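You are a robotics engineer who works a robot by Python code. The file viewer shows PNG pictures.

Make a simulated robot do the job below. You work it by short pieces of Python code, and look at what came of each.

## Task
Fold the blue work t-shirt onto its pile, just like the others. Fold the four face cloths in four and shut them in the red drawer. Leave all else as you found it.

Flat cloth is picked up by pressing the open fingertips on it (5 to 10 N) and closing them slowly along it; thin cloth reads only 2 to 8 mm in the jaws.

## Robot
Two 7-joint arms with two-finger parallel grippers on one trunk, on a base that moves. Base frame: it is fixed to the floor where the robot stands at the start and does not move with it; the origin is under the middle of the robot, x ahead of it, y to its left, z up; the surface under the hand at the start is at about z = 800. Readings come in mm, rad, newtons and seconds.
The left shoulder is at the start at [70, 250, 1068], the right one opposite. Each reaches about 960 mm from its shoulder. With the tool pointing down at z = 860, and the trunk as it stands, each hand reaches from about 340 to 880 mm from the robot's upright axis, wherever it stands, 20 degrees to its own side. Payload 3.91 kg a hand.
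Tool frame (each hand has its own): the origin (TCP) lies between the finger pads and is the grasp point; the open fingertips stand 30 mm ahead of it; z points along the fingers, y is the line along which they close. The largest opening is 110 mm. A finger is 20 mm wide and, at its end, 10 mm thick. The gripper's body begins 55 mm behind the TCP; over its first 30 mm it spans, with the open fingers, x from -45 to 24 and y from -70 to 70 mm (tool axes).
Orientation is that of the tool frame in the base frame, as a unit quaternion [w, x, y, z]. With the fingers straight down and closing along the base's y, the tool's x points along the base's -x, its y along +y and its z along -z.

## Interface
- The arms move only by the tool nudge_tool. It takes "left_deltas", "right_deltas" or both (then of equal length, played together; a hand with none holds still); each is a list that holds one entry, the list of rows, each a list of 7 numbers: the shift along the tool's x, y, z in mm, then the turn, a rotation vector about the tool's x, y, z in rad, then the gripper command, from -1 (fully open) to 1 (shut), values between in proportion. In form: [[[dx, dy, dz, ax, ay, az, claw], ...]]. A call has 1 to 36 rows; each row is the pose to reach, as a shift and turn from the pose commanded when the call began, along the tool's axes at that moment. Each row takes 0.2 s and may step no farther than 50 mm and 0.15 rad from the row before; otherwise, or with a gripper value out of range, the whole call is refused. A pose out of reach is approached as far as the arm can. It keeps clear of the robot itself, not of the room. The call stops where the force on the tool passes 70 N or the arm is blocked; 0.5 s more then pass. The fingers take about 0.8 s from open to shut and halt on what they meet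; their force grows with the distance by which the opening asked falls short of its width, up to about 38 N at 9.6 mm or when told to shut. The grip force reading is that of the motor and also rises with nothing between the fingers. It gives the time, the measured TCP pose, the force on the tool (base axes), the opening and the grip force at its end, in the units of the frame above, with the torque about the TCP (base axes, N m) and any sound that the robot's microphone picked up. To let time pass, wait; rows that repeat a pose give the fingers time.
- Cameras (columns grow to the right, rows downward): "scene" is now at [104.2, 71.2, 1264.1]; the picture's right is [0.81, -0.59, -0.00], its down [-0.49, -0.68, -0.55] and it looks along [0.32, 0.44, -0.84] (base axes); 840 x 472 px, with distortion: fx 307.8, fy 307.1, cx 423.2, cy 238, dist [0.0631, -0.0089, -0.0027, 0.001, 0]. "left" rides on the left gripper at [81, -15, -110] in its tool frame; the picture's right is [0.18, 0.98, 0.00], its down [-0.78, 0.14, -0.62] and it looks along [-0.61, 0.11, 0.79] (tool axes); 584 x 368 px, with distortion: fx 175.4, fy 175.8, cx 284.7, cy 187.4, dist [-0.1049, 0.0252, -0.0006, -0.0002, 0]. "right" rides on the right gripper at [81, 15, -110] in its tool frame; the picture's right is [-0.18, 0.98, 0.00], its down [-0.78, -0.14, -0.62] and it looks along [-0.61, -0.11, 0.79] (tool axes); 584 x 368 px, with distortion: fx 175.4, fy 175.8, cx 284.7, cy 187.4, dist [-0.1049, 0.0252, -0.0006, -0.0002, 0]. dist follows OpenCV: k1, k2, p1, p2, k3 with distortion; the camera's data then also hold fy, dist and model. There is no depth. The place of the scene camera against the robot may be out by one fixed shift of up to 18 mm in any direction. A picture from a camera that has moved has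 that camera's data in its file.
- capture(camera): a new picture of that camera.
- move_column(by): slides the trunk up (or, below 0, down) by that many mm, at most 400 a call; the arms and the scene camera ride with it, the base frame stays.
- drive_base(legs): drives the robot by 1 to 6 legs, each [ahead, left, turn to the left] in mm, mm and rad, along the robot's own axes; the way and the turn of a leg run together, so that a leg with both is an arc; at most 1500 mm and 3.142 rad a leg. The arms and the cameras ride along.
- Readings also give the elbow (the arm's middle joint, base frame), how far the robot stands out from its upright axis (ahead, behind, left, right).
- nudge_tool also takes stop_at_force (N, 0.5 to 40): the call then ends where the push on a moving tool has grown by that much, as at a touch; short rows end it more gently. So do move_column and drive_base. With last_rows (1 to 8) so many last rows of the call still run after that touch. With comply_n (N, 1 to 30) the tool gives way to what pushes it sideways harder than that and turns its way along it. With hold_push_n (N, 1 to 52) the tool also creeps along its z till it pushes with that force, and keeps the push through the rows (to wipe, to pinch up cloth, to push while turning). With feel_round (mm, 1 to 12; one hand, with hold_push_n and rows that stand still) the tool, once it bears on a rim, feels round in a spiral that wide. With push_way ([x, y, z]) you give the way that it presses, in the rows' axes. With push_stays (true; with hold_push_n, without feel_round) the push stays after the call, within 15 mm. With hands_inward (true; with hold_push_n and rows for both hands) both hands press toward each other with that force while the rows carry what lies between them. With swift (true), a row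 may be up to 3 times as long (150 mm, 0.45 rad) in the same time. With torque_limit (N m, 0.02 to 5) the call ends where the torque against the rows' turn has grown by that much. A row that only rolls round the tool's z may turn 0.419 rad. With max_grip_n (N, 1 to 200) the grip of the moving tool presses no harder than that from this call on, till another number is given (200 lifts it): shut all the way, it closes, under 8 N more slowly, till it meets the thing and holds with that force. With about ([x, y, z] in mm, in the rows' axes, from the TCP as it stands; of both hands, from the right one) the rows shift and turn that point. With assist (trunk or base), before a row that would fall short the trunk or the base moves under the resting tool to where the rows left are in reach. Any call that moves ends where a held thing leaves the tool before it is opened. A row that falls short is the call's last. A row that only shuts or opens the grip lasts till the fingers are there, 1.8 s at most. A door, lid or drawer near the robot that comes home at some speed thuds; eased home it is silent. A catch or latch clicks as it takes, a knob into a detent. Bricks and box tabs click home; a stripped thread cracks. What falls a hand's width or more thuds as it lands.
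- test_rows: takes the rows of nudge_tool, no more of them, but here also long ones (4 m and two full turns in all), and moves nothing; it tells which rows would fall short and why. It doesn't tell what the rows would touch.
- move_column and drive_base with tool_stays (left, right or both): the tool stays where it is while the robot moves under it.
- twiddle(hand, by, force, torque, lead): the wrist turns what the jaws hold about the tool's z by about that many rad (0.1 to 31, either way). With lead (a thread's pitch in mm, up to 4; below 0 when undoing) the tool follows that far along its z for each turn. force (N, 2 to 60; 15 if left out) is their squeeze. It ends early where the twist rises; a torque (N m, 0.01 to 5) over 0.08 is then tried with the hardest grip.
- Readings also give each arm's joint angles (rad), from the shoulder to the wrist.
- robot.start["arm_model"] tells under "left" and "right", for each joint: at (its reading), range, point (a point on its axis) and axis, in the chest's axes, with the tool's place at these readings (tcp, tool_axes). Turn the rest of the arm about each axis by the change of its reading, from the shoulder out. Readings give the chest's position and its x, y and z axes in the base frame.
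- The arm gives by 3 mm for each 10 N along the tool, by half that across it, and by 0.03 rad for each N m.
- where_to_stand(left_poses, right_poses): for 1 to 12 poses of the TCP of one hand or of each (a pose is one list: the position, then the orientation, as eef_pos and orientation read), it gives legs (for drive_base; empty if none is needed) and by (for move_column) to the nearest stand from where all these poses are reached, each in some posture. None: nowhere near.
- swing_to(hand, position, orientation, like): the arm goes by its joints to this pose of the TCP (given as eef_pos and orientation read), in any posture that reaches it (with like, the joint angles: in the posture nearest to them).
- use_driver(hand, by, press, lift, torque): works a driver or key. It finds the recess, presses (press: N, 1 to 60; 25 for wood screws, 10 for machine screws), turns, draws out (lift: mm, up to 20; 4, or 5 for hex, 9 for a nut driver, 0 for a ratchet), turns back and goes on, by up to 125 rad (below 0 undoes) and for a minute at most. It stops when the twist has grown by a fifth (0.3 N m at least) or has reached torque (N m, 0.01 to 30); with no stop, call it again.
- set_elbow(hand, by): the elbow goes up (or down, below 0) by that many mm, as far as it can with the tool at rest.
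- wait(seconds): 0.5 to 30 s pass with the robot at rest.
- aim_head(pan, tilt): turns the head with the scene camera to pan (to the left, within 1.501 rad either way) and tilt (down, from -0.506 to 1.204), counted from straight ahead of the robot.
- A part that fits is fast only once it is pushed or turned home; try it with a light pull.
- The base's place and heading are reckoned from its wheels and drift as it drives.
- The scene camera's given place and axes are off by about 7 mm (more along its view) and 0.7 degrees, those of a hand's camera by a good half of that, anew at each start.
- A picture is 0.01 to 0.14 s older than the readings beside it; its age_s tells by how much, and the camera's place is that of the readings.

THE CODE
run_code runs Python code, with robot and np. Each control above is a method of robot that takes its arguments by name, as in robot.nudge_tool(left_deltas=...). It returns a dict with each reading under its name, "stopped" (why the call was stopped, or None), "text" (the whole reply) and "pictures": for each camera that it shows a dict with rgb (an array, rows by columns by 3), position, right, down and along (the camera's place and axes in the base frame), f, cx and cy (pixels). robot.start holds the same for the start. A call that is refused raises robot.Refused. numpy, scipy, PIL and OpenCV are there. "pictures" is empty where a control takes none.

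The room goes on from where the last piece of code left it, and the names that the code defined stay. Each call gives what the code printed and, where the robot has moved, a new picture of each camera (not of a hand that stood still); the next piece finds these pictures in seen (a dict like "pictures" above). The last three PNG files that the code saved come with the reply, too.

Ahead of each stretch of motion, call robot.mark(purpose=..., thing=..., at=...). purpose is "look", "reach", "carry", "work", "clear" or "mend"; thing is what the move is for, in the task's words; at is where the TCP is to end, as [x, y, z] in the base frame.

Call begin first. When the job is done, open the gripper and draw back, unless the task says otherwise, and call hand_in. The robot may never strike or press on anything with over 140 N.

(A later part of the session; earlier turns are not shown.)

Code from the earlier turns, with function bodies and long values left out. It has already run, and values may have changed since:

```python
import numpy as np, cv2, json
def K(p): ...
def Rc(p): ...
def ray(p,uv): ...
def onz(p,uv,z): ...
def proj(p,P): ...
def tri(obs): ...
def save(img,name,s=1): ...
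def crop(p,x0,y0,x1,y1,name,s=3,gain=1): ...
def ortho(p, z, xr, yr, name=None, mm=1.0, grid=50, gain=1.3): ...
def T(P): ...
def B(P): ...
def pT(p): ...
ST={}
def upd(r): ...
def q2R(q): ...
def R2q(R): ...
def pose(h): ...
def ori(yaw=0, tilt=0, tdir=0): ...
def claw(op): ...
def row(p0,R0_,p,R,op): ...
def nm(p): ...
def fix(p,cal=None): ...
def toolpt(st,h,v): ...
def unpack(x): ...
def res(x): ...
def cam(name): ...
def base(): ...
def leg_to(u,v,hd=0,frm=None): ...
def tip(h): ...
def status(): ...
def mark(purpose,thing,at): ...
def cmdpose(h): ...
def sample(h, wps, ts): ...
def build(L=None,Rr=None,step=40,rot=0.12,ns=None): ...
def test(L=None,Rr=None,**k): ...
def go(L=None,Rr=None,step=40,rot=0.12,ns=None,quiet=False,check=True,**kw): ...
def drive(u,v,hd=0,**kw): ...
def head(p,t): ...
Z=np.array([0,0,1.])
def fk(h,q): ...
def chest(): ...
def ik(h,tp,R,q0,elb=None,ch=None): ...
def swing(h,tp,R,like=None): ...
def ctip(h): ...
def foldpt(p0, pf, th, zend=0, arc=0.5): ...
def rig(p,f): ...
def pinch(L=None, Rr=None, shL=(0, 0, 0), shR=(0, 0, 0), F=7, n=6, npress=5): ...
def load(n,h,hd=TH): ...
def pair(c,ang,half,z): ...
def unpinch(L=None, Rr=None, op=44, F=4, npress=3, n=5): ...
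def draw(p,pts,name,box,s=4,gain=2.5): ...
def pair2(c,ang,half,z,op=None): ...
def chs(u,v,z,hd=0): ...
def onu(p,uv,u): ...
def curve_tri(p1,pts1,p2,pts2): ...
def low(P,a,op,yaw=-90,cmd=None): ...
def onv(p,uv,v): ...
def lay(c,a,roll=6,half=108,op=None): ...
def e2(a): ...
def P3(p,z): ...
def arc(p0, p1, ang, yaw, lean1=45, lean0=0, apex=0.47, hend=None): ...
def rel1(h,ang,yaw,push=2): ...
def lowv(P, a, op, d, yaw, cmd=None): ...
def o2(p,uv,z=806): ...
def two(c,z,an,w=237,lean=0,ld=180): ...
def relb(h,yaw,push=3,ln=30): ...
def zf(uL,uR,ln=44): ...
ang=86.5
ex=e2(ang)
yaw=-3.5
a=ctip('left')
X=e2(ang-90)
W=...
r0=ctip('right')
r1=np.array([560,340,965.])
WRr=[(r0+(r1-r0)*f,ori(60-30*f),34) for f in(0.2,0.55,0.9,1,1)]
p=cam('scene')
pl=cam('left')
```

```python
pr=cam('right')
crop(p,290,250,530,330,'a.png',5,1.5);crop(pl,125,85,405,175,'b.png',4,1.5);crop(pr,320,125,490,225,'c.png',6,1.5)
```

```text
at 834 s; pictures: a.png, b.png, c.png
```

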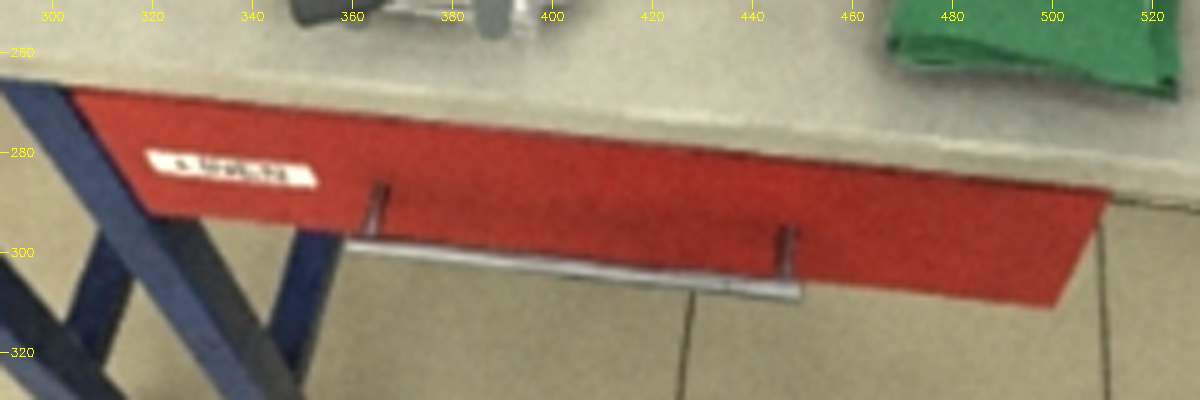

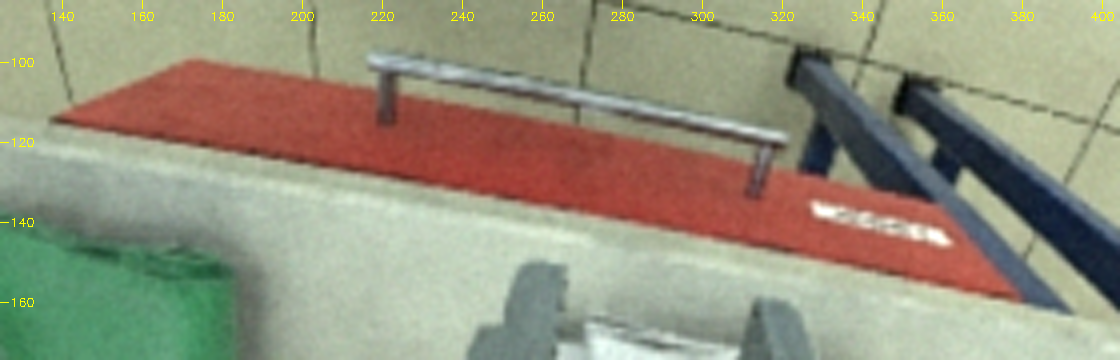

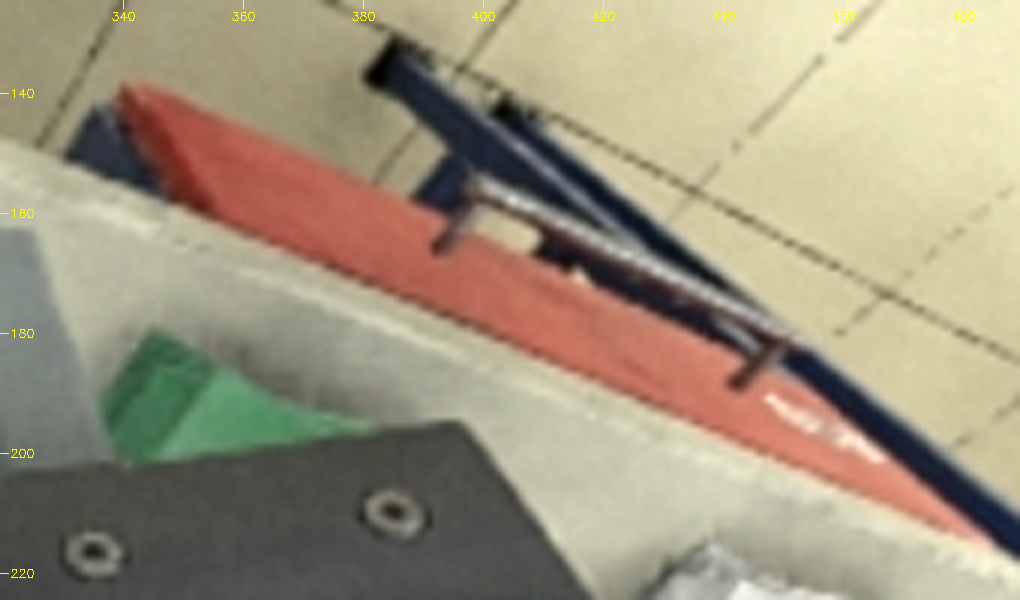

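```python
for n,a,b,c in[('barR',(450,308),(216.5,99.5),(397,154.5)),('barL',(358.5,298.5),(321.5,119.5),(452,181)),('postR',(447,295.5),(221,115),(392.5,166)),('postL',(366,286.5),(313,133),(442,188.5)),('panelBR',(500.5,311),(173,99),(343,138)),('panelTR',(511,288),(137,114.5),(355,161))]:
    print(n,[ (x[0].round(),x[1]) for x in (tri([(p,a),(pl,b),(pr,c)]),tri([(pl,b),(pr,c)]))])
print(tri([(p,(319,292)),(pl,(358,135))]),tri([(p,(304,267.5)),(pl,(380,160))]))
```

```text
barR [(array([316., 804., 689.]), [0.4, 2.3, 2.5]), (array([316., 804., 689.]), [2.4, 2.4])]
barL [(array([ 321., 1047.,  689.]), [0.7, 0.5, 1.1]), (array([ 320., 1047.,  689.]), [0.8, 0.8])]
postR [(array([349., 814., 692.]), [0.9, 1.9, 2.1]), (array([349., 815., 692.]), [1.9, 1.9])]
postL [(array([ 354., 1034.,  694.]), [1.2, 1.0, 1.8]), (array([ 354., 1035.,  693.]), [1.2, 1.2])]
panelBR [(array([347., 666., 629.]), [3.2, 3.3, 2.8]), (array([347., 668., 627.]), [2.4, 2.4])]
panelTR [(array([351., 661., 759.]), [1.6, 1.6, 3.1]), (array([350., 661., 758.]), [2.3, 2.3])]
(array([ 364. , 1188.4,  611.7]), [2.7, 2.7]) (array([ 357.9, 1180.3,  770.8]), [0.1, 0.1])
at 834 s; pictures: none, as the robot has not moved
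```

```python
bar=np.array([319.7,985,689.]);RH=ori(-91.2,42,-1.2);dv=RH[:,2];pd=-e2(-1.2)
g=bar+14*dv
W=[((245,975,860),ori(-55,24,0),38),(bar-50*dv,RH,36)]
print(test(W+[(g,RH,36),(g+140*pd,RH,0),(g+290*pd,RH,0)],None,ns=[7,6,3,5,5]))
print(test(W+[(g,RH,36),(g+140*pd,RH,0),(g+290*pd,ori(-91.2,30,-1.2),0)],None,ns=[7,6,3,5,5]))
mark('reach','red drawer',g)
go(W,None,ns=[7,6])
p=cam('scene');pl=cam('left')
draw(pl,[bar+[0,-170,0]+[-3.5,0,0],bar,bar+[1,49,0],bar+[1.3,62,0]],'a.png',(180,40,420,240),4,1.5)
```

```text
27 rows: every row is in reach
True
27 rows: every row is in reach
True
t 837.4 stopped None base [-150.377, 827.133, -0.004] chest z 1248.7
left tip [286.1 985.7 726.2] z [0.67, -0.01, -0.74] yaw -91 F [-0.2  0.9  0.4] open 35.0 grip 0.1 elbow [ 199. 1307. 1072.] q [1.04, 0.64, -2.17, 2.07, -0.09, -1.36, 0.47]
right tip [296.1 471.4 965.2] z [0.0, -0.0, -1.0] yaw 30 F [ 0.7 -0.3  0.8] open 35.3 grip 0.0 elbow [  44.8  199.1 1225.1] q [1.37, 1.31, -1.53, 2.19, 1.44, -1.47, 0.37]
["left joints allow a turn about the tool's z of: [3.84, -4.363]"]
at 837 s; pictures: scene, left, a.png
```

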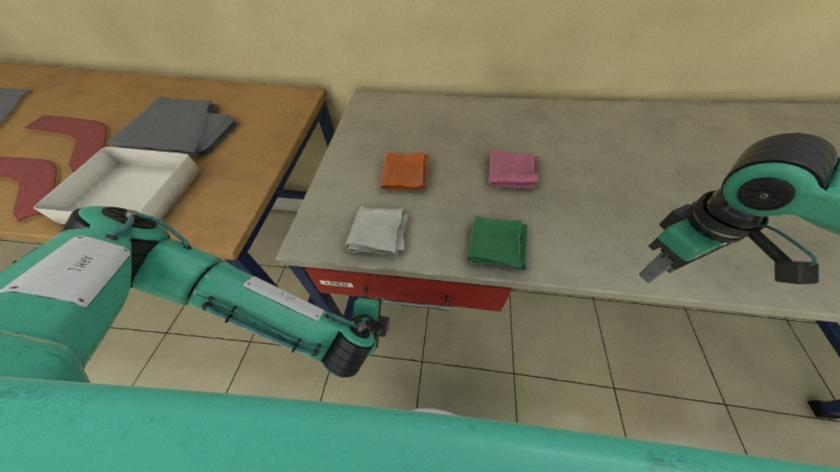

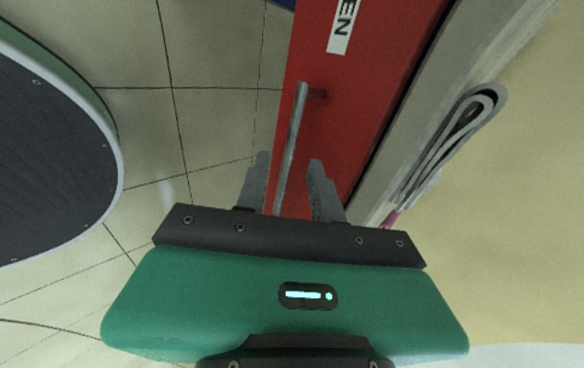

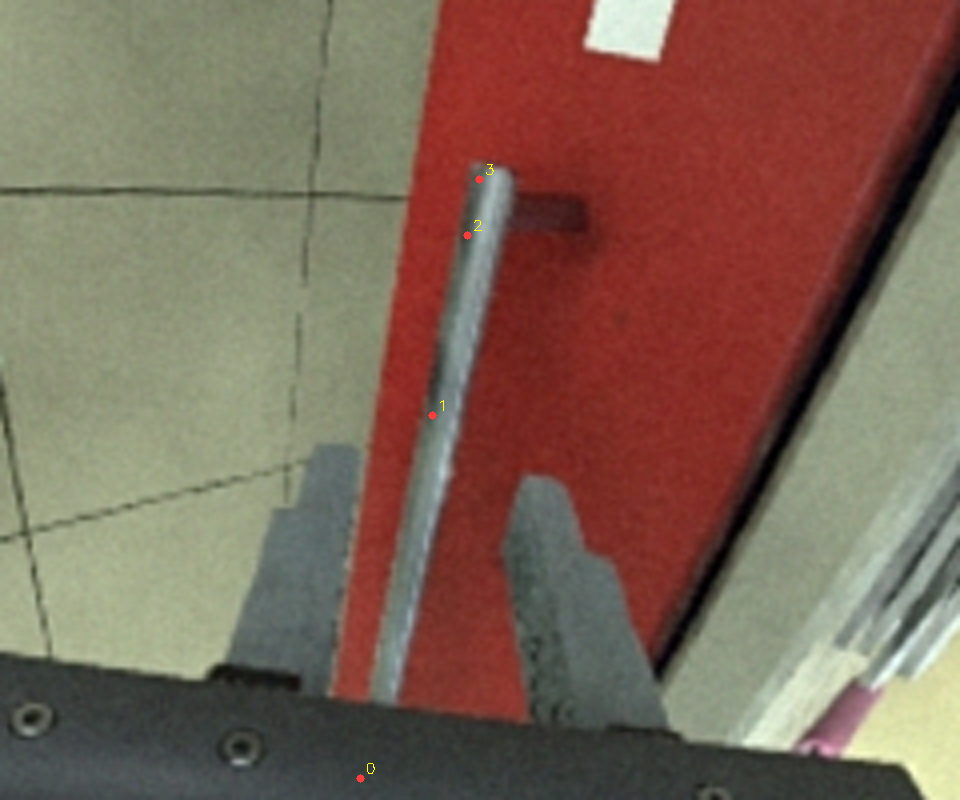

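```python
nv=np.array([np.cos(np.radians(42)),0,np.sin(np.radians(42))])
bar=bar+3.5*nv;g=bar+15*dv
go([(bar-12*dv,RH,26),(bar+11*dv,RH,25),(g,RH,0),(None,None,0)],None,ns=[3,3,3,2])
pl=cam('left');crop(pl,200,60,400,230,'a.png',5,1.6)
```

```text
t 840.0 stopped None base [-150.47, 827.172, -0.004] chest z 1249.1
left tip [329.9 984.4 682.6] z [0.67, -0.02, -0.74] yaw -91 F [-6.2  2.9  8.8] open 11.8 grip 38.5 elbow [ 206.1 1290.  1061.9] q [1.02, 0.59, -2.15, 1.88, -0.07, -1.22, 0.48]
right tip [295.5 471.4 965.1] z [0.0, -0.0, -1.0] yaw 30 F [ 0.5 -0.3  0.7] open 35.3 grip 0.0 elbow [  45.1  200.3 1225.1] q [1.37, 1.3, -1.53, 2.18, 1.43, -1.47, 0.36]
["left joints allow a turn about the tool's z of: [3.84, -4.363]"]
at 840 s; pictures: scene, left, a.png
```

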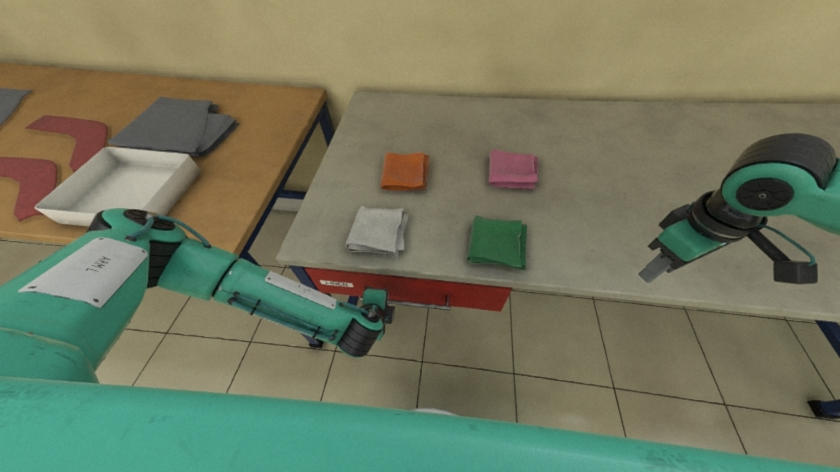

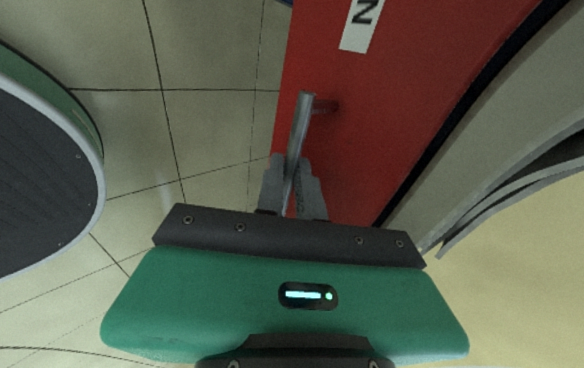

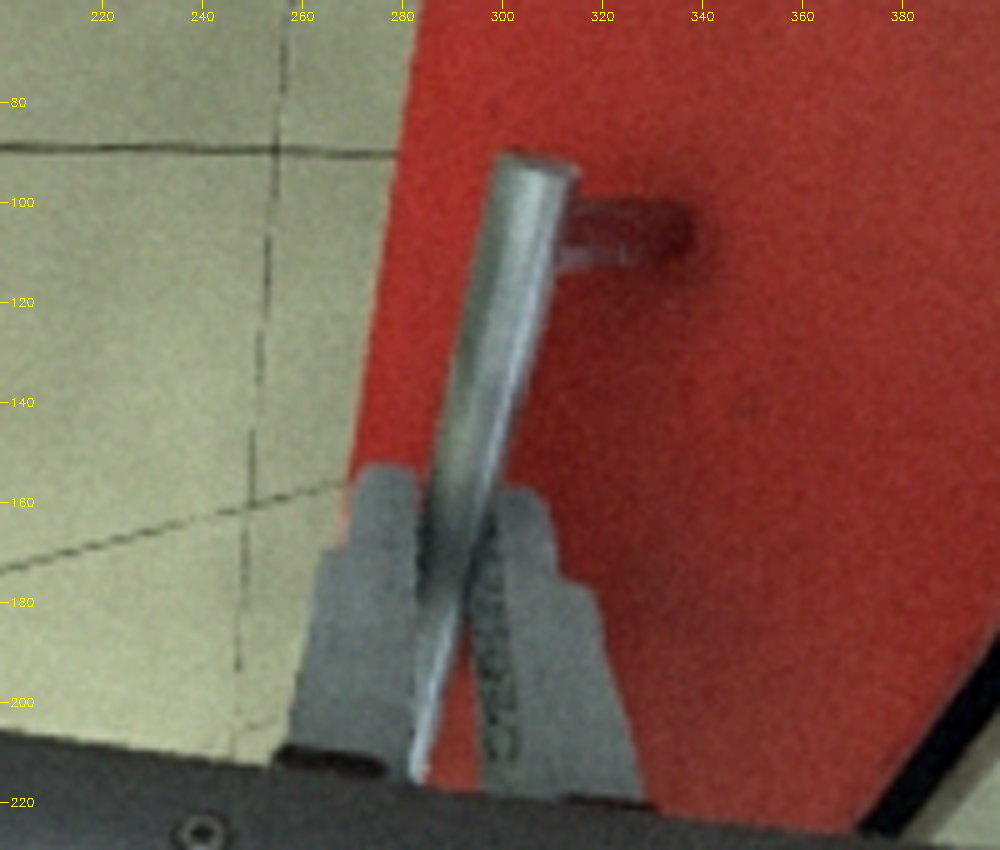

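```python
g0=tip('left').copy()
mark('work','red drawer',g0+200*pd)
r=go([(g0+6*pd,RH,0),(g0+40*pd,RH,0),(g0+200*pd,RH,0)],None,ns=[2,4,9],comply_n=8)
print(r['text'][-400:])
p=cam('scene');crop(p,250,230,560,420,'a.png',4,1.6)
```

```text
t 843.5 stopped None base [-150.377, 827.133, -0.004] chest z 1249.2
left tip [133.7 989.1 682.1] z [0.68, -0.01, -0.73] yaw -91 F [ 6.2  4.8 -0.4] open 11.5 grip 38.1 elbow [ 126.5 1301.6  985.9] q [0.7, 0.62, -2.23, 2.1, -0.41, -1.6, 0.54]
right tip [295.1 472.1 965.7] z [0.0, -0.0, -1.0] yaw 30 F [ 0.4 -0.3  0.8] open 35.3 grip 0.0 elbow [  44.8  199.  1226.1] q [1.37, 1.31, -1.53, 2.19, 1.44, -1.47, 0.37]
["left joints allow a turn about the tool's z of: [3.84, -4.538]"]
3, 0.367]
right_elbow: [-35.8, 200.8, 1226.1]
left joints allow a turn about the tool's z of: [3.84, -4.538]
trunk travel left (down, up): [-684.0, 256.0]
robot x, y, heading: [-459.2, 704.2, 0.394]
stands out: [500.0, 290.0, 550.0, 700.0]
chest position: [-455.0, 708.3, 1249.2]
chest axes: [[0.9209, 0.3897, -0.0027], [-0.3897, 0.9209, 0.0004], [0.0026, 0.0007, 1.0]]
head pan, tilt: [0.098, 0.948]
at 843 s; pictures: scene, left, a.png
```

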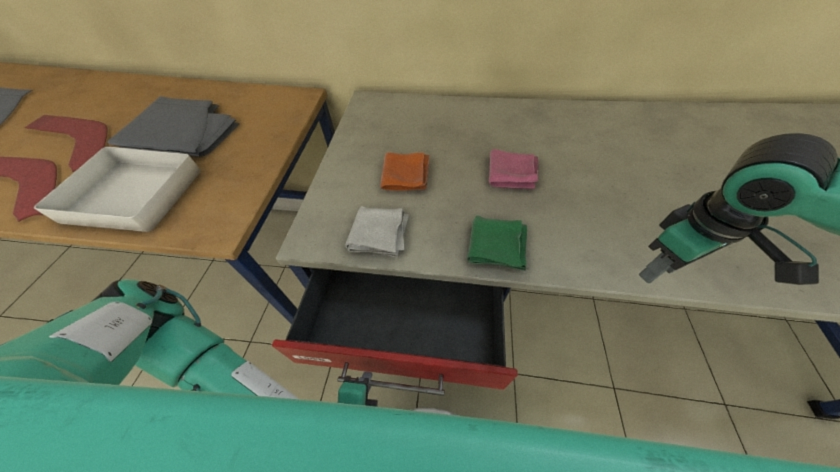

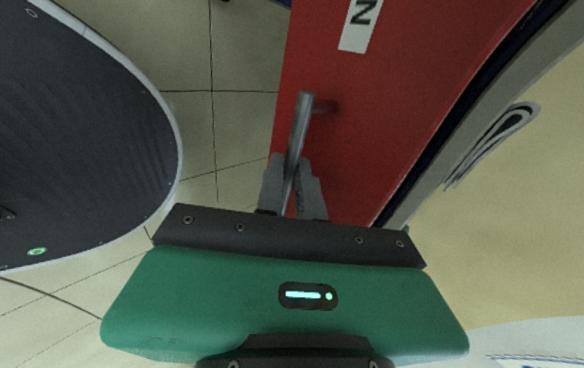

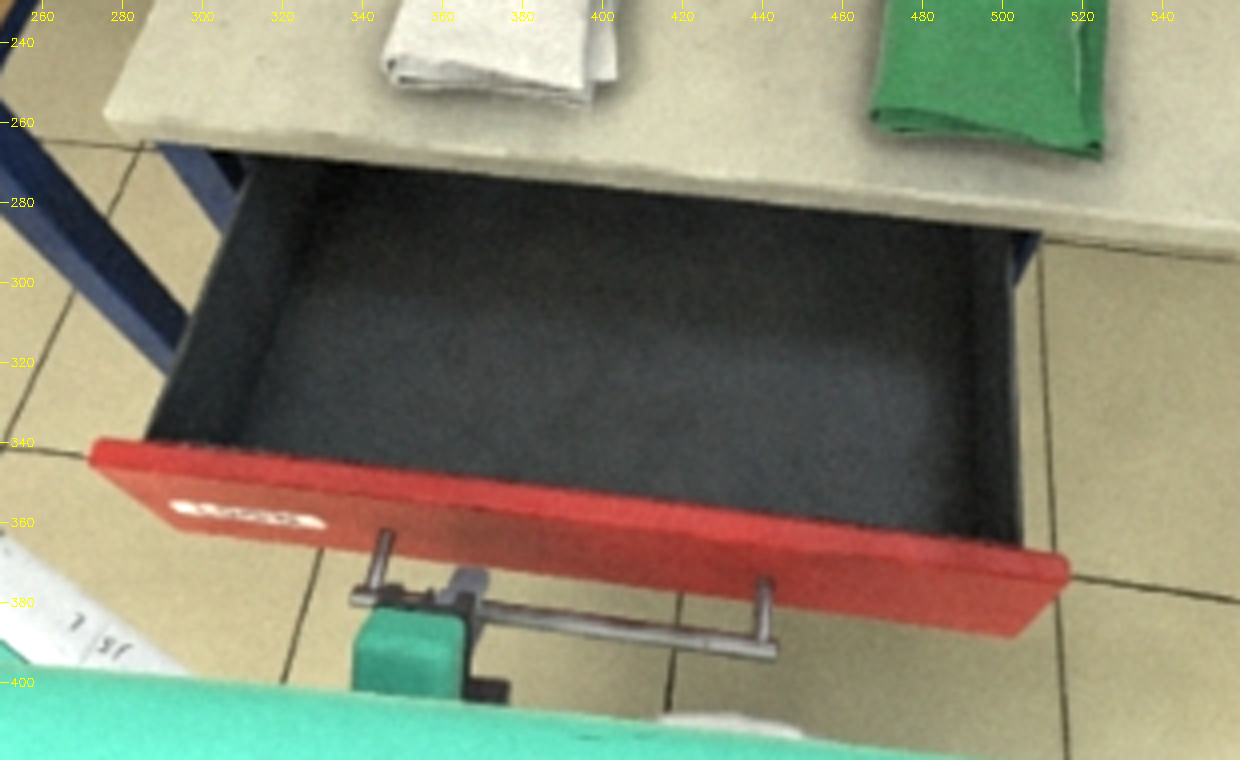

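```python
g1=tip('left').copy();pd=-e2(-1.5)
mark('work','red drawer',g1+92*pd)
r=go([(g1+94*pd,RH,0)],None,ns=[10],stop_at_force=15)
p=cam('scene');crop(p,230,230,560,440,'a.png',4,1.8)
```

```text
t 847.7 stopped None base [-150.377, 827.133, -0.004] chest z 1248.7
left tip [ 41.2 991.4 681.4] z [0.67, -0.01, -0.74] yaw -91 F [ 6.7  2.4 -3.6] open 11.8 grip 38.3 elbow [  32.  1319.8  947.9] q [0.39, 0.68, -2.12, 2.11, -0.65, -1.66, 0.44]
right tip [295.3 472.  965.3] z [0.0, 0.0, -1.0] yaw 30 F [ 0.4 -0.4  0.9] open 35.3 grip 0.0 elbow [  44.7  199.2 1225. ] q [1.37, 1.31, -1.53, 2.19, 1.44, -1.47, 0.37]
["left joints allow a turn about the tool's z of: [3.84, -4.712]"]
at 848 s; pictures: scene, left, a.png
```

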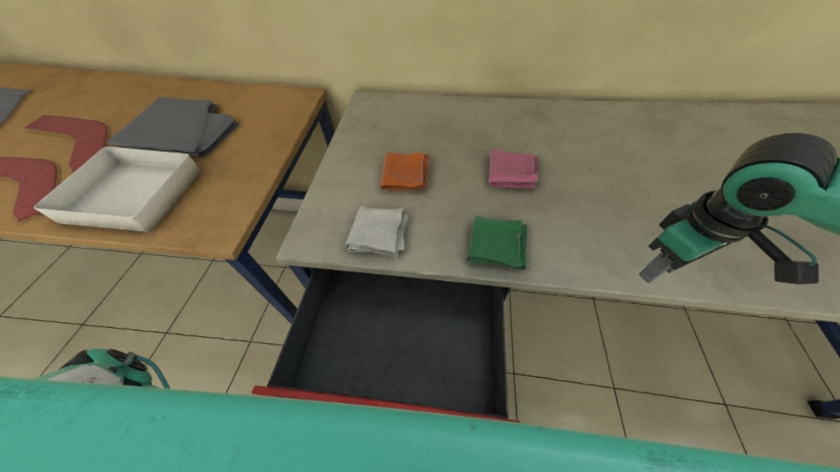

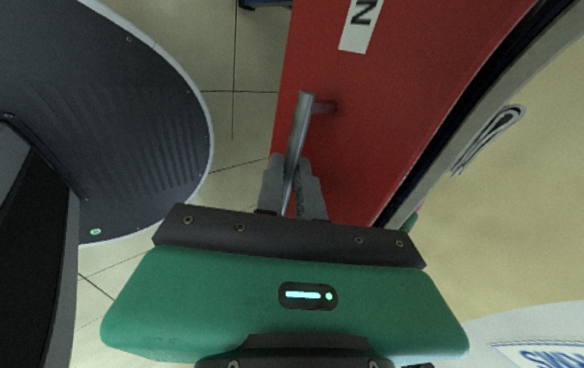

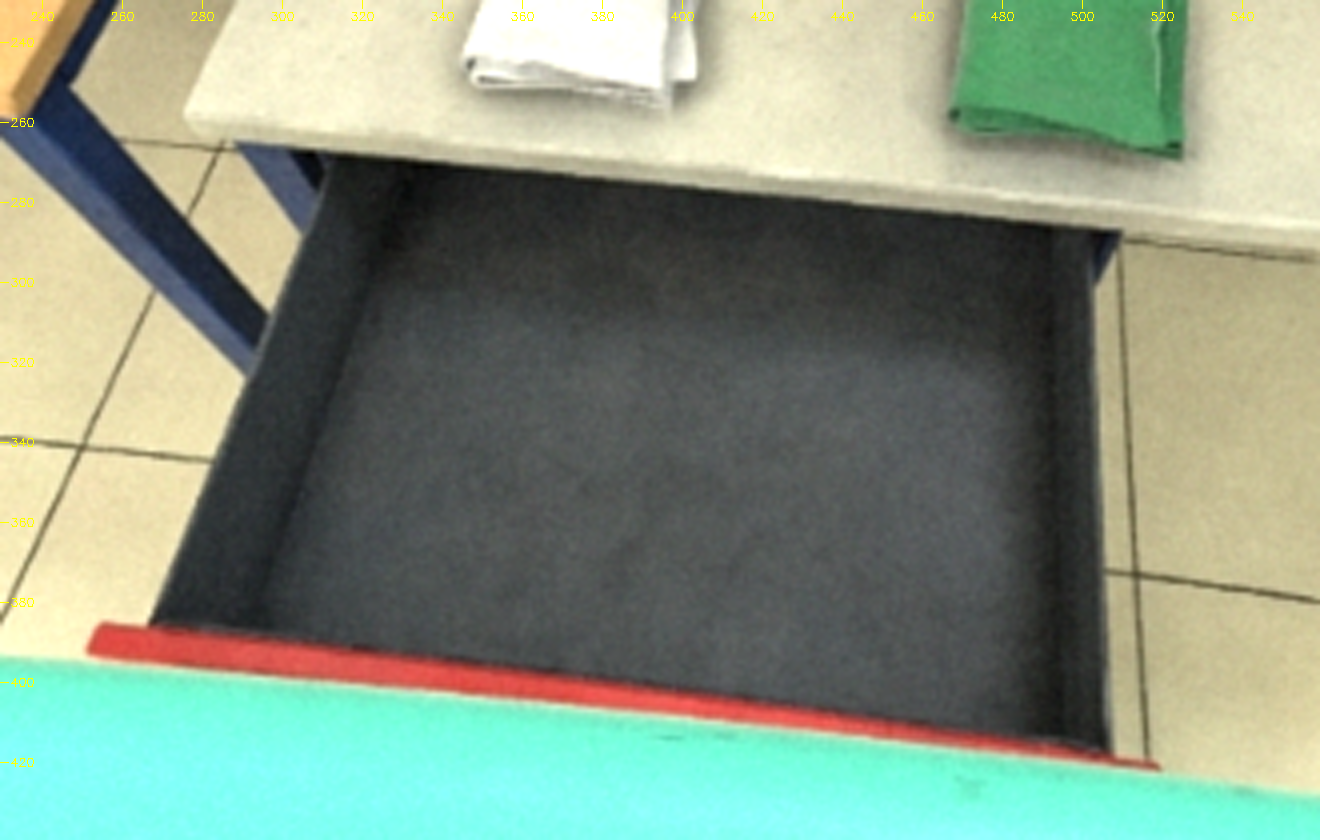

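```python
print(p['position'])
print('panel top',onz(p,(254,386),766).round(),onz(p,(251.5,392),766).round(),onz(p,(519,421),766).round())
for zt in(745,755):
    a=[onz(p,uv,zt) for uv in[(267.5,385),(312,269.5),(506.5,416),(502.5,287)]];print(zt,np.round(a))
    print(' floor',onv(p,(296,385),a[0][1]-3).round(),onv(p,(326,290),a[1][1]-2).round(),onv(p,(495,410),a[2][1]+3).round(),onv(p,(493,290),a[3][1]+2).round())
ortho(p,812,(330,850),(540,1260),'a.png',0.6,50,1.4)
```

```text
[  -8.6  828.8 1448.5]
panel top [  84. 1191.  766.] [  73. 1191.  766.] [ 73. 668. 766.]
745 [[  91. 1175.  745.]
 [ 367. 1171.  745.]
 [  81.  687.  745.]
 [ 360.  678.  745.]]
 floor [ 116. 1172.  609.] [ 369. 1169.  620.] [104. 690. 637.] [411. 680. 625.]
755 [[  90. 1170.  755.]
 [ 362. 1166.  755.]
 [  80.  689.  755.]
 [ 355.  680.  755.]]
 floor [ 114. 1167.  621.] [ 364. 1164.  632.] [102. 692. 648.] [405. 682. 637.]
at 848 s; pictures: a.png
```

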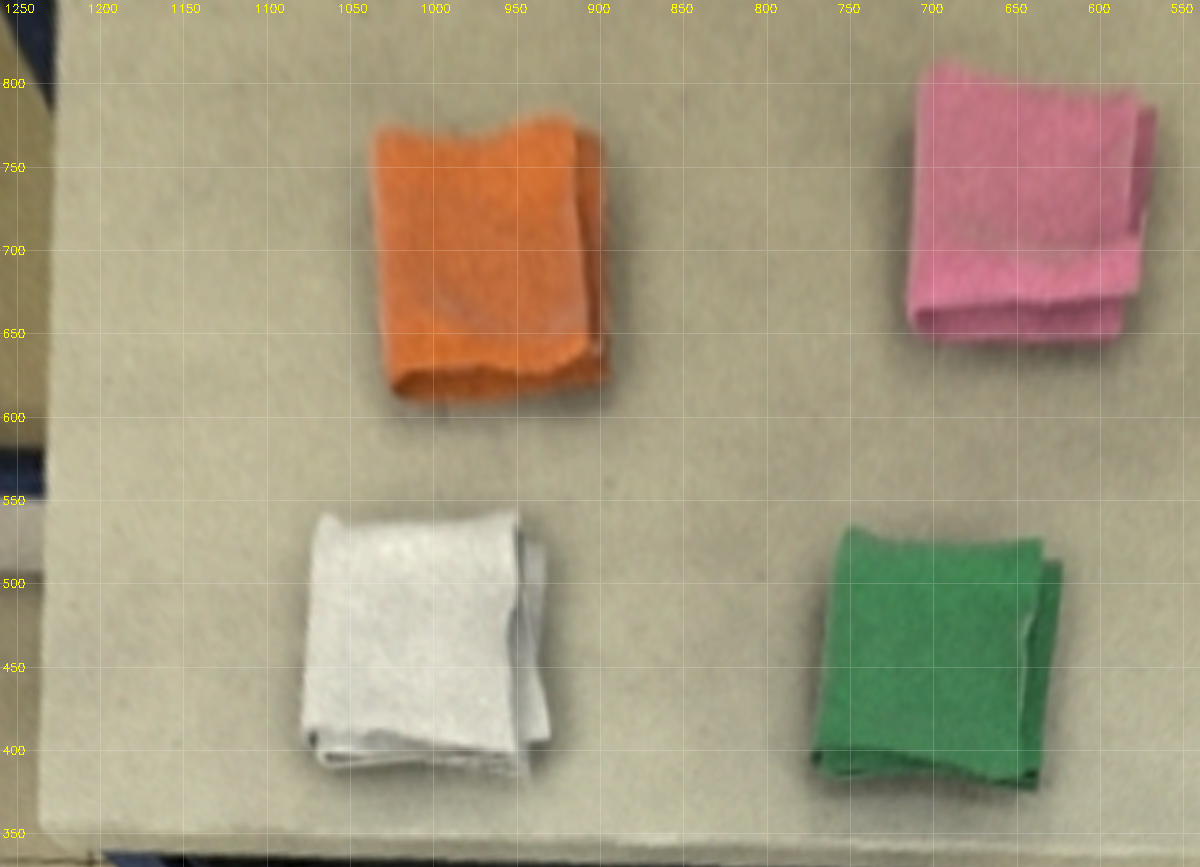

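```python
a=tip('left').copy()
mark('clear','red drawer',a-45*dv)
WL=[(a,RH,26),(a-40*dv,RH,28),((25,1005,800),ori(-91,36,0),30),((200,1010,880),ori(-91,15,0),30),((420,1007,875),ori(-92,0,0),30),((480,1005,850),ori(-92,0,0),30)]
r0=ctip('right')
WR=[(r0,),(r0+[5,5,0],),((320,505,950),ori(42),32),((380,590,920),ori(64),30),((445,680,880),ori(82),30),((466,697,850),ori(85),30)]
print(test(WL,WR,ns=[2,2,3,5,6,3]))
go(WL[:2],WR[:2],ns=[2,2],quiet=True)
mark('reach','white and green face cloths',(480,1005,815))
go(WL[2:],WR[2:],ns=[3,5,6,3])
p=cam('scene');pl=cam('left');pr=cam('right')
ortho(pl,810,(320,580),(900,1160),'a.png',0.35,20,1.3);ortho(pr,810,(320,580),(560,820),'b.png',0.35,20,1.5)
```

```text
21 rows: left hand would fall short: row 8, 9, 10, 11, 12, 13, 14, 15, 16, 17, 18, 19, 20 (row 8: joint 4 at its end (1 is at the shoulder); short by 28.0 mm and 0.07 rad; another posture of the arm reaches the last pose; with assist the robot looks for a place from which the rows are in reach)
False
Traceback (most recent call last):
  File "code215", line 9, in <module>
    go(WL[2:],WR[2:],ns=[3,5,6,3])
    ~~^^^^^^^^^^^^^^^^^^^^^^^^^^^^
  File "code13", line 71, in go
    if 'fall short' in t: raise Exception(t)
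                          ^^^^^^^^^^^^^^^^^^
Exception: left hand would fall short: row 4, 5, 6, 7, 8, 9, 10, 11, 12, 13, 14, 15, 16, 17 (row 4: joint 4 at its end (1 is at the shoulder); short by 27.0 mm and 0.07 rad; another posture of the arm reaches the last pose; with assist the robot looks for a place from which the rows are in reach)
at 849 s; pictures: scene, right, left
```

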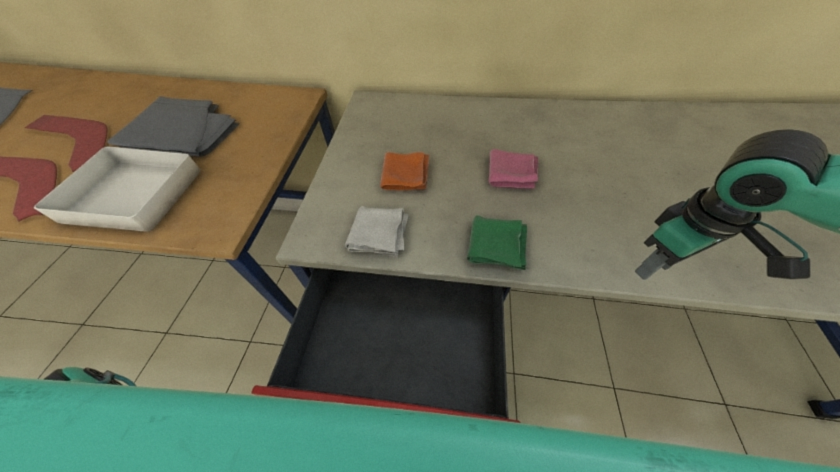

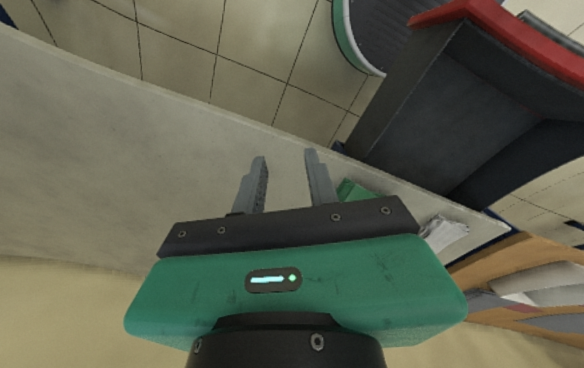

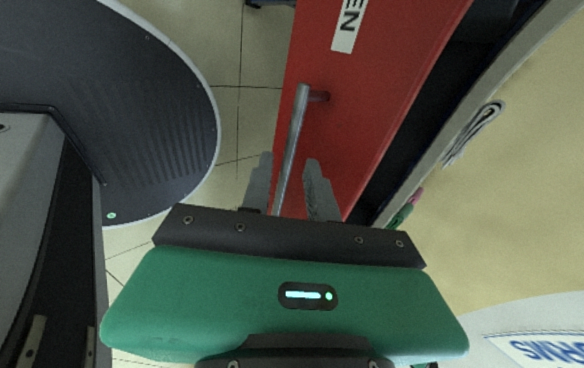

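```python
status()
WL=[((28,1000,800),ori(-91,57,0),30),((140,1005,822),ori(-91,56,0),30),((310,1007,855),ori(-91,38,0),30),((430,1006,868),ori(-92,12,0),30),((480,1005,850),ori(-92,0,0),30)]
WR=[((310,490,958),ori(36),32),((335,525,945),ori(48),32),((385,595,920),ori(65),30),((445,680,880),ori(82),30),((466,697,850),ori(85),30)]
go(WL,WR,ns=[4,3,5,4,3])
p=cam('scene');pl=cam('left');pr=cam('right')
ortho(pl,810,(320,580),(900,1160),'a.png',0.35,20,1.3);ortho(pr,810,(320,580),(560,820),'b.png',0.35,20,1.5)
```

```text
t 849.1 stopped None base [-150.377, 827.133, -0.004] chest z 1248.2
left tip [ 13.1 991.5 710.7] z [0.66, -0.03, -0.75] yaw -91 F [-0.3  0.7  0.3] open 28.8 grip 0.1 elbow [   4.3 1333.7  949.9] q [0.3, 0.73, -2.09, 2.2, -0.73, -1.68, 0.37]
right tip [300.9 475.9 964.9] z [0.0, 0.0, -1.0] yaw 30 F [ 0.5 -0.2  0.7] open 35.3 grip 0.1 elbow [  52.6  202.7 1223. ] q [1.37, 1.28, -1.53, 2.17, 1.44, -1.48, 0.37]
["left joints allow a turn about the tool's z of: [3.665, -4.014]", "right joints allow a turn about the tool's z of: [2.618, -3.316]"]
t 854.0 stopped None base [-150.377, 827.133, -0.004] chest z 1249.4
left tip [ 479.  1008.4  848.8] z [0.0, -0.01, -1.0] yaw -92 F [-0.3  0.6  0.2] open 28.8 grip 0.1 elbow [ 220.2 1279.8 1073. ] q [1.02, 0.56, -1.2, 1.52, 1.11, -1.58, -0.74]
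right tip [466.8 698.1 850.4] z [0.0, -0.0, -1.0] yaw 85 F [ 0.5 -0.5  0.9] open 29.1 grip 0.0 elbow [ 263.8  394.7 1150. ] q [1.29, 0.53, -1.62, 1.55, 1.32, -1.37, -0.43]
["left joints allow a turn about the tool's z of: [2.269, -4.189]", "right joints allow a turn about the tool's z of: [3.491, -2.443]"]
at 854 s; pictures: scene, right, left, a.png, b.png
```

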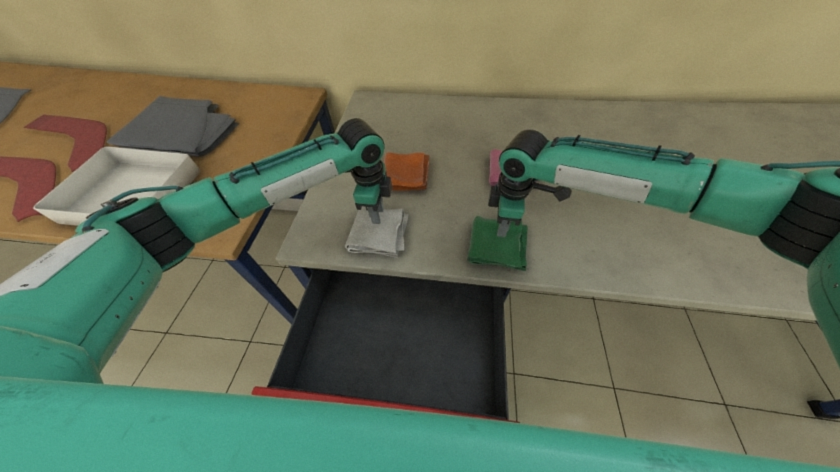

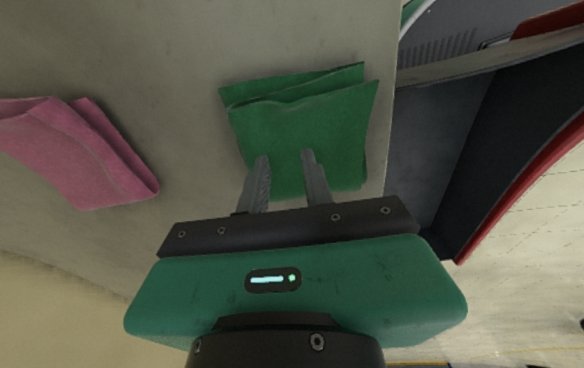

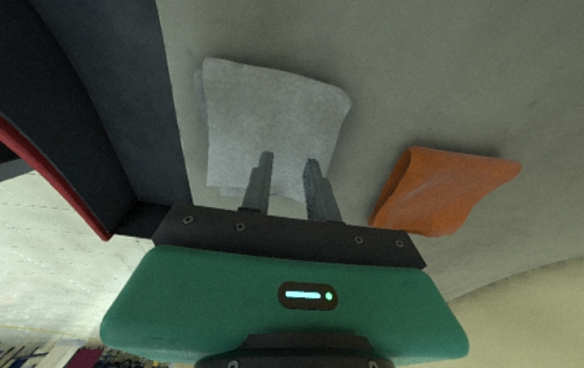

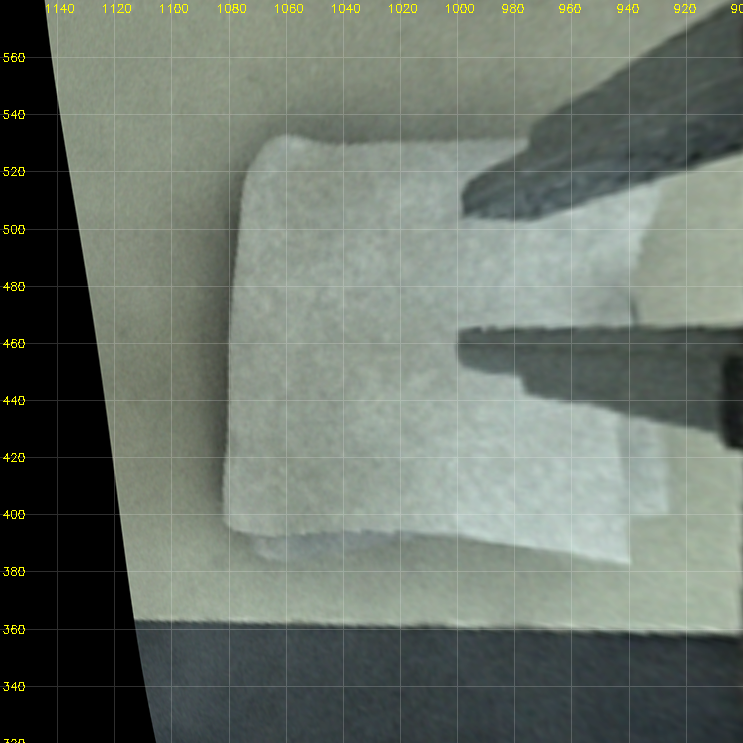

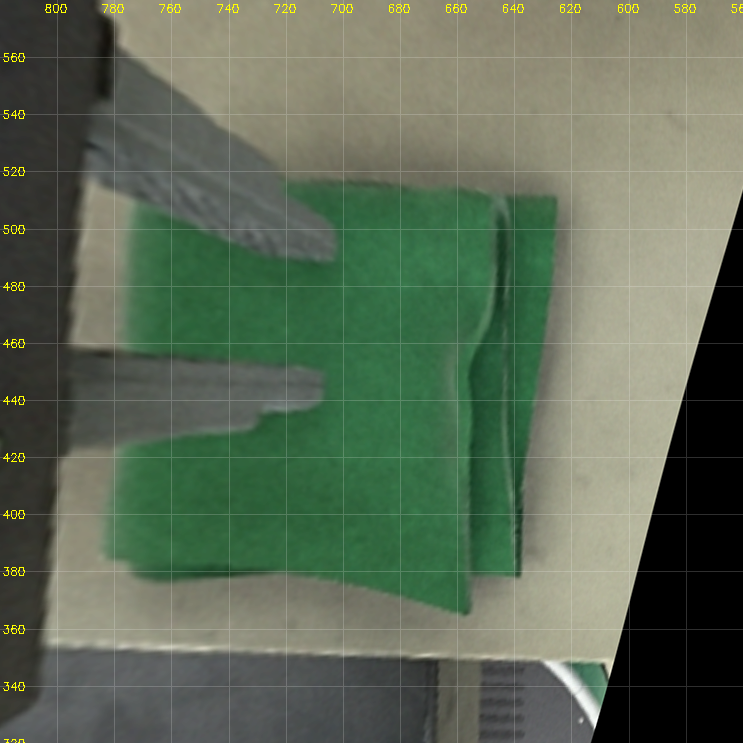

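```python
mark('carry','white and green face cloths',(394,1038,815))
a=np.array([479,1007,822.]);b=np.array([465,704,824.])
go([(a,)],[(b,)],ns=[3],quiet=True)
a=ctip('left')-2*Z;b=ctip('right')-2*Z
go([(a,),(a,),(a+[-85,28,0],ori(-91)),(None,)],[(b,),(b,),(b+[-78,98,0],ori(87)),(None,)],ns=[1,5,9,1],hold_push_n=3.5)
p=cam('scene');pl=cam('left');pr=cam('right')
ortho(pl,810,(260,520),(920,1180),'a.png',0.35,20,1.3);ortho(pr,810,(260,520),(660,920),'b.png',0.35,20,1.5)
```

```text
t 858.6 stopped None base [-150.377, 827.133, -0.004] chest z 1249.8
left tip [ 394.4 1034.3  816.9] z [-0.0, -0.0, -1.0] yaw -91 F [1.1 0.2 3.9] open 28.8 grip 0.0 elbow [ 167.5 1330.  1056. ] q [0.88, 0.72, -1.21, 1.78, 1.05, -1.55, -0.62]
right tip [385.7 801.3 820.3] z [-0.0, 0.0, -1.0] yaw 87 F [ 1.  -1.4  3.6] open 29.1 grip 0.0 elbow [ 276.7  452.1 1112.9] q [1.21, 0.38, -1.65, 1.66, 1.21, -1.39, -0.2]
["left joints allow a turn about the tool's z of: [2.443, -4.014]", "right joints allow a turn about the tool's z of: [3.84, -2.793]"]
at 860 s; pictures: scene, right, left, a.png, b.png
```

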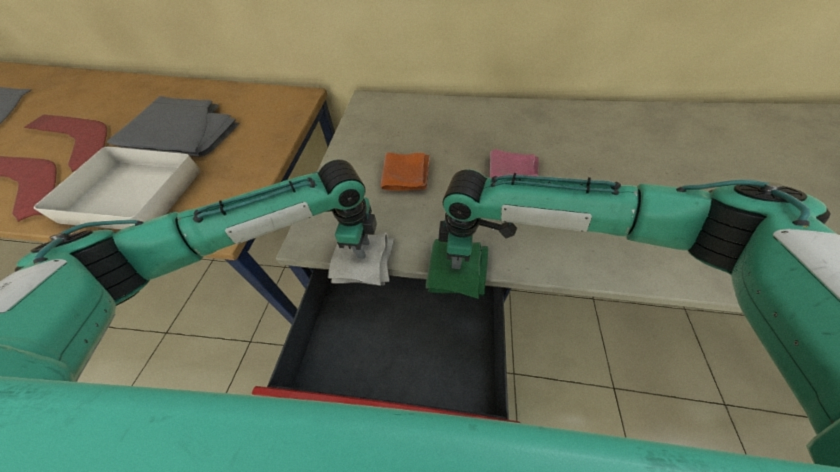

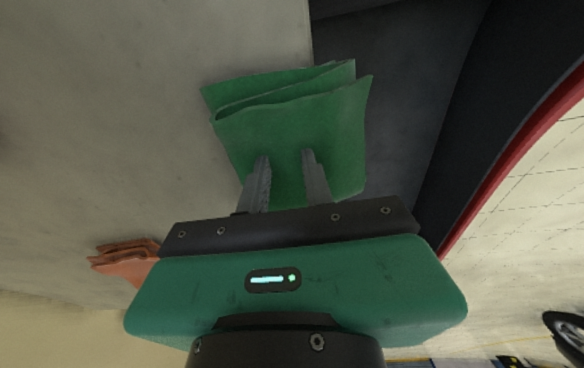

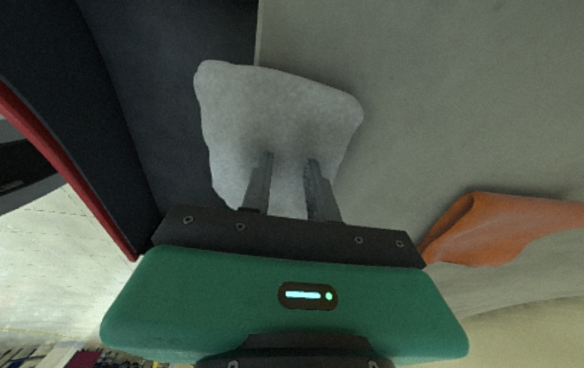

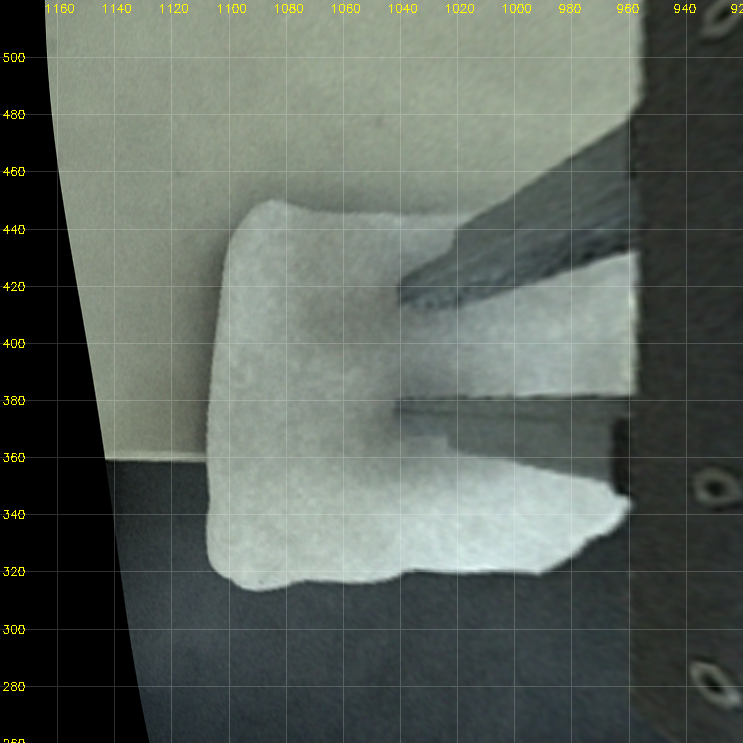

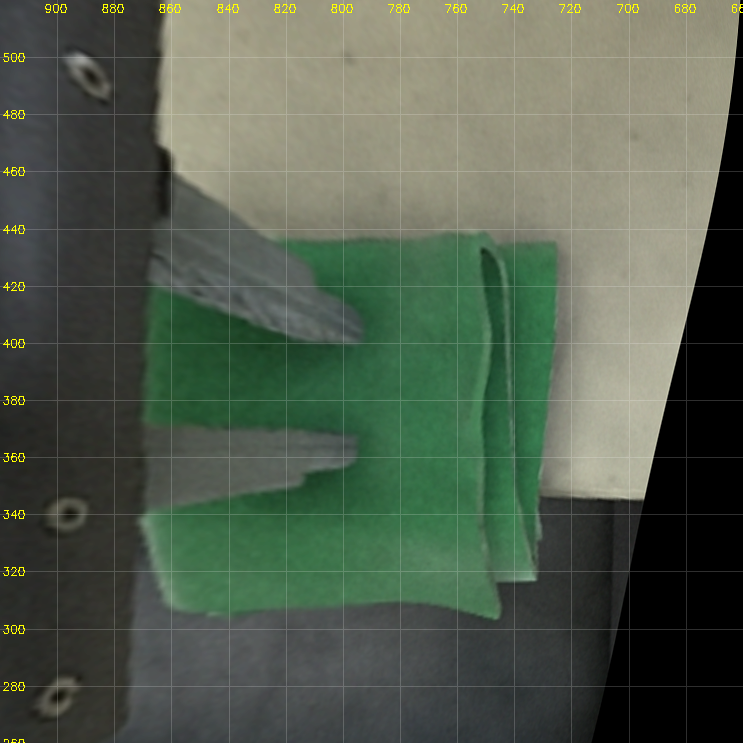

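```python
vL,vR=1036,803
mark('reach','white and green face cloths',(338,vL,803))
WL=[((390,vL,848),ori(-91,3,0),32),((310,vL,855),ori(-91,35,-1),58),((272,vL,800),ori(-91,62,-1),72)]
WR=[((382,vR,850),ori(88,3,0),32),((304,vR,857),ori(89,35,-1),58),((266,vR,802),ori(89,62,-1),72)]
go(WL,WR,ns=[2,5,5])
p=cam('scene');pl=cam('left');pr=cam('right')
crop(pl,200,30,440,230,'a.png',4,1.4);crop(pr,140,30,380,230,'b.png',4,1.6);crop(p,310,215,510,320,'c.png',6,1.3)
```

```text
t 863.5 stopped None base [-150.47, 827.172, -0.004] chest z 1249.1
left tip [ 271.3 1035.6  801.2] z [0.88, -0.01, -0.47] yaw -91 F [0.2 0.7 0.4] open 72.0 grip 0.1 elbow [  11.8 1387.9 1009.9] q [0.36, 0.92, -1.5, 2.22, -0.7, -1.31, 0.13]
right tip [266.  803.5 801.8] z [0.88, -0.02, -0.47] yaw 89 F [-2.  -0.8 -1.2] open 72.0 grip 0.0 elbow [ 249.8  507.  1030.8] q [1.01, 0.22, -2.2, 2.05, -0.19, -1.91, 0.58]
["left joints allow a turn about the tool's z of: [3.665, -4.712]", "right joints allow a turn about the tool's z of: [3.84, -4.014]"]
at 864 s; pictures: scene, right, left, a.png, b.png, c.png
```

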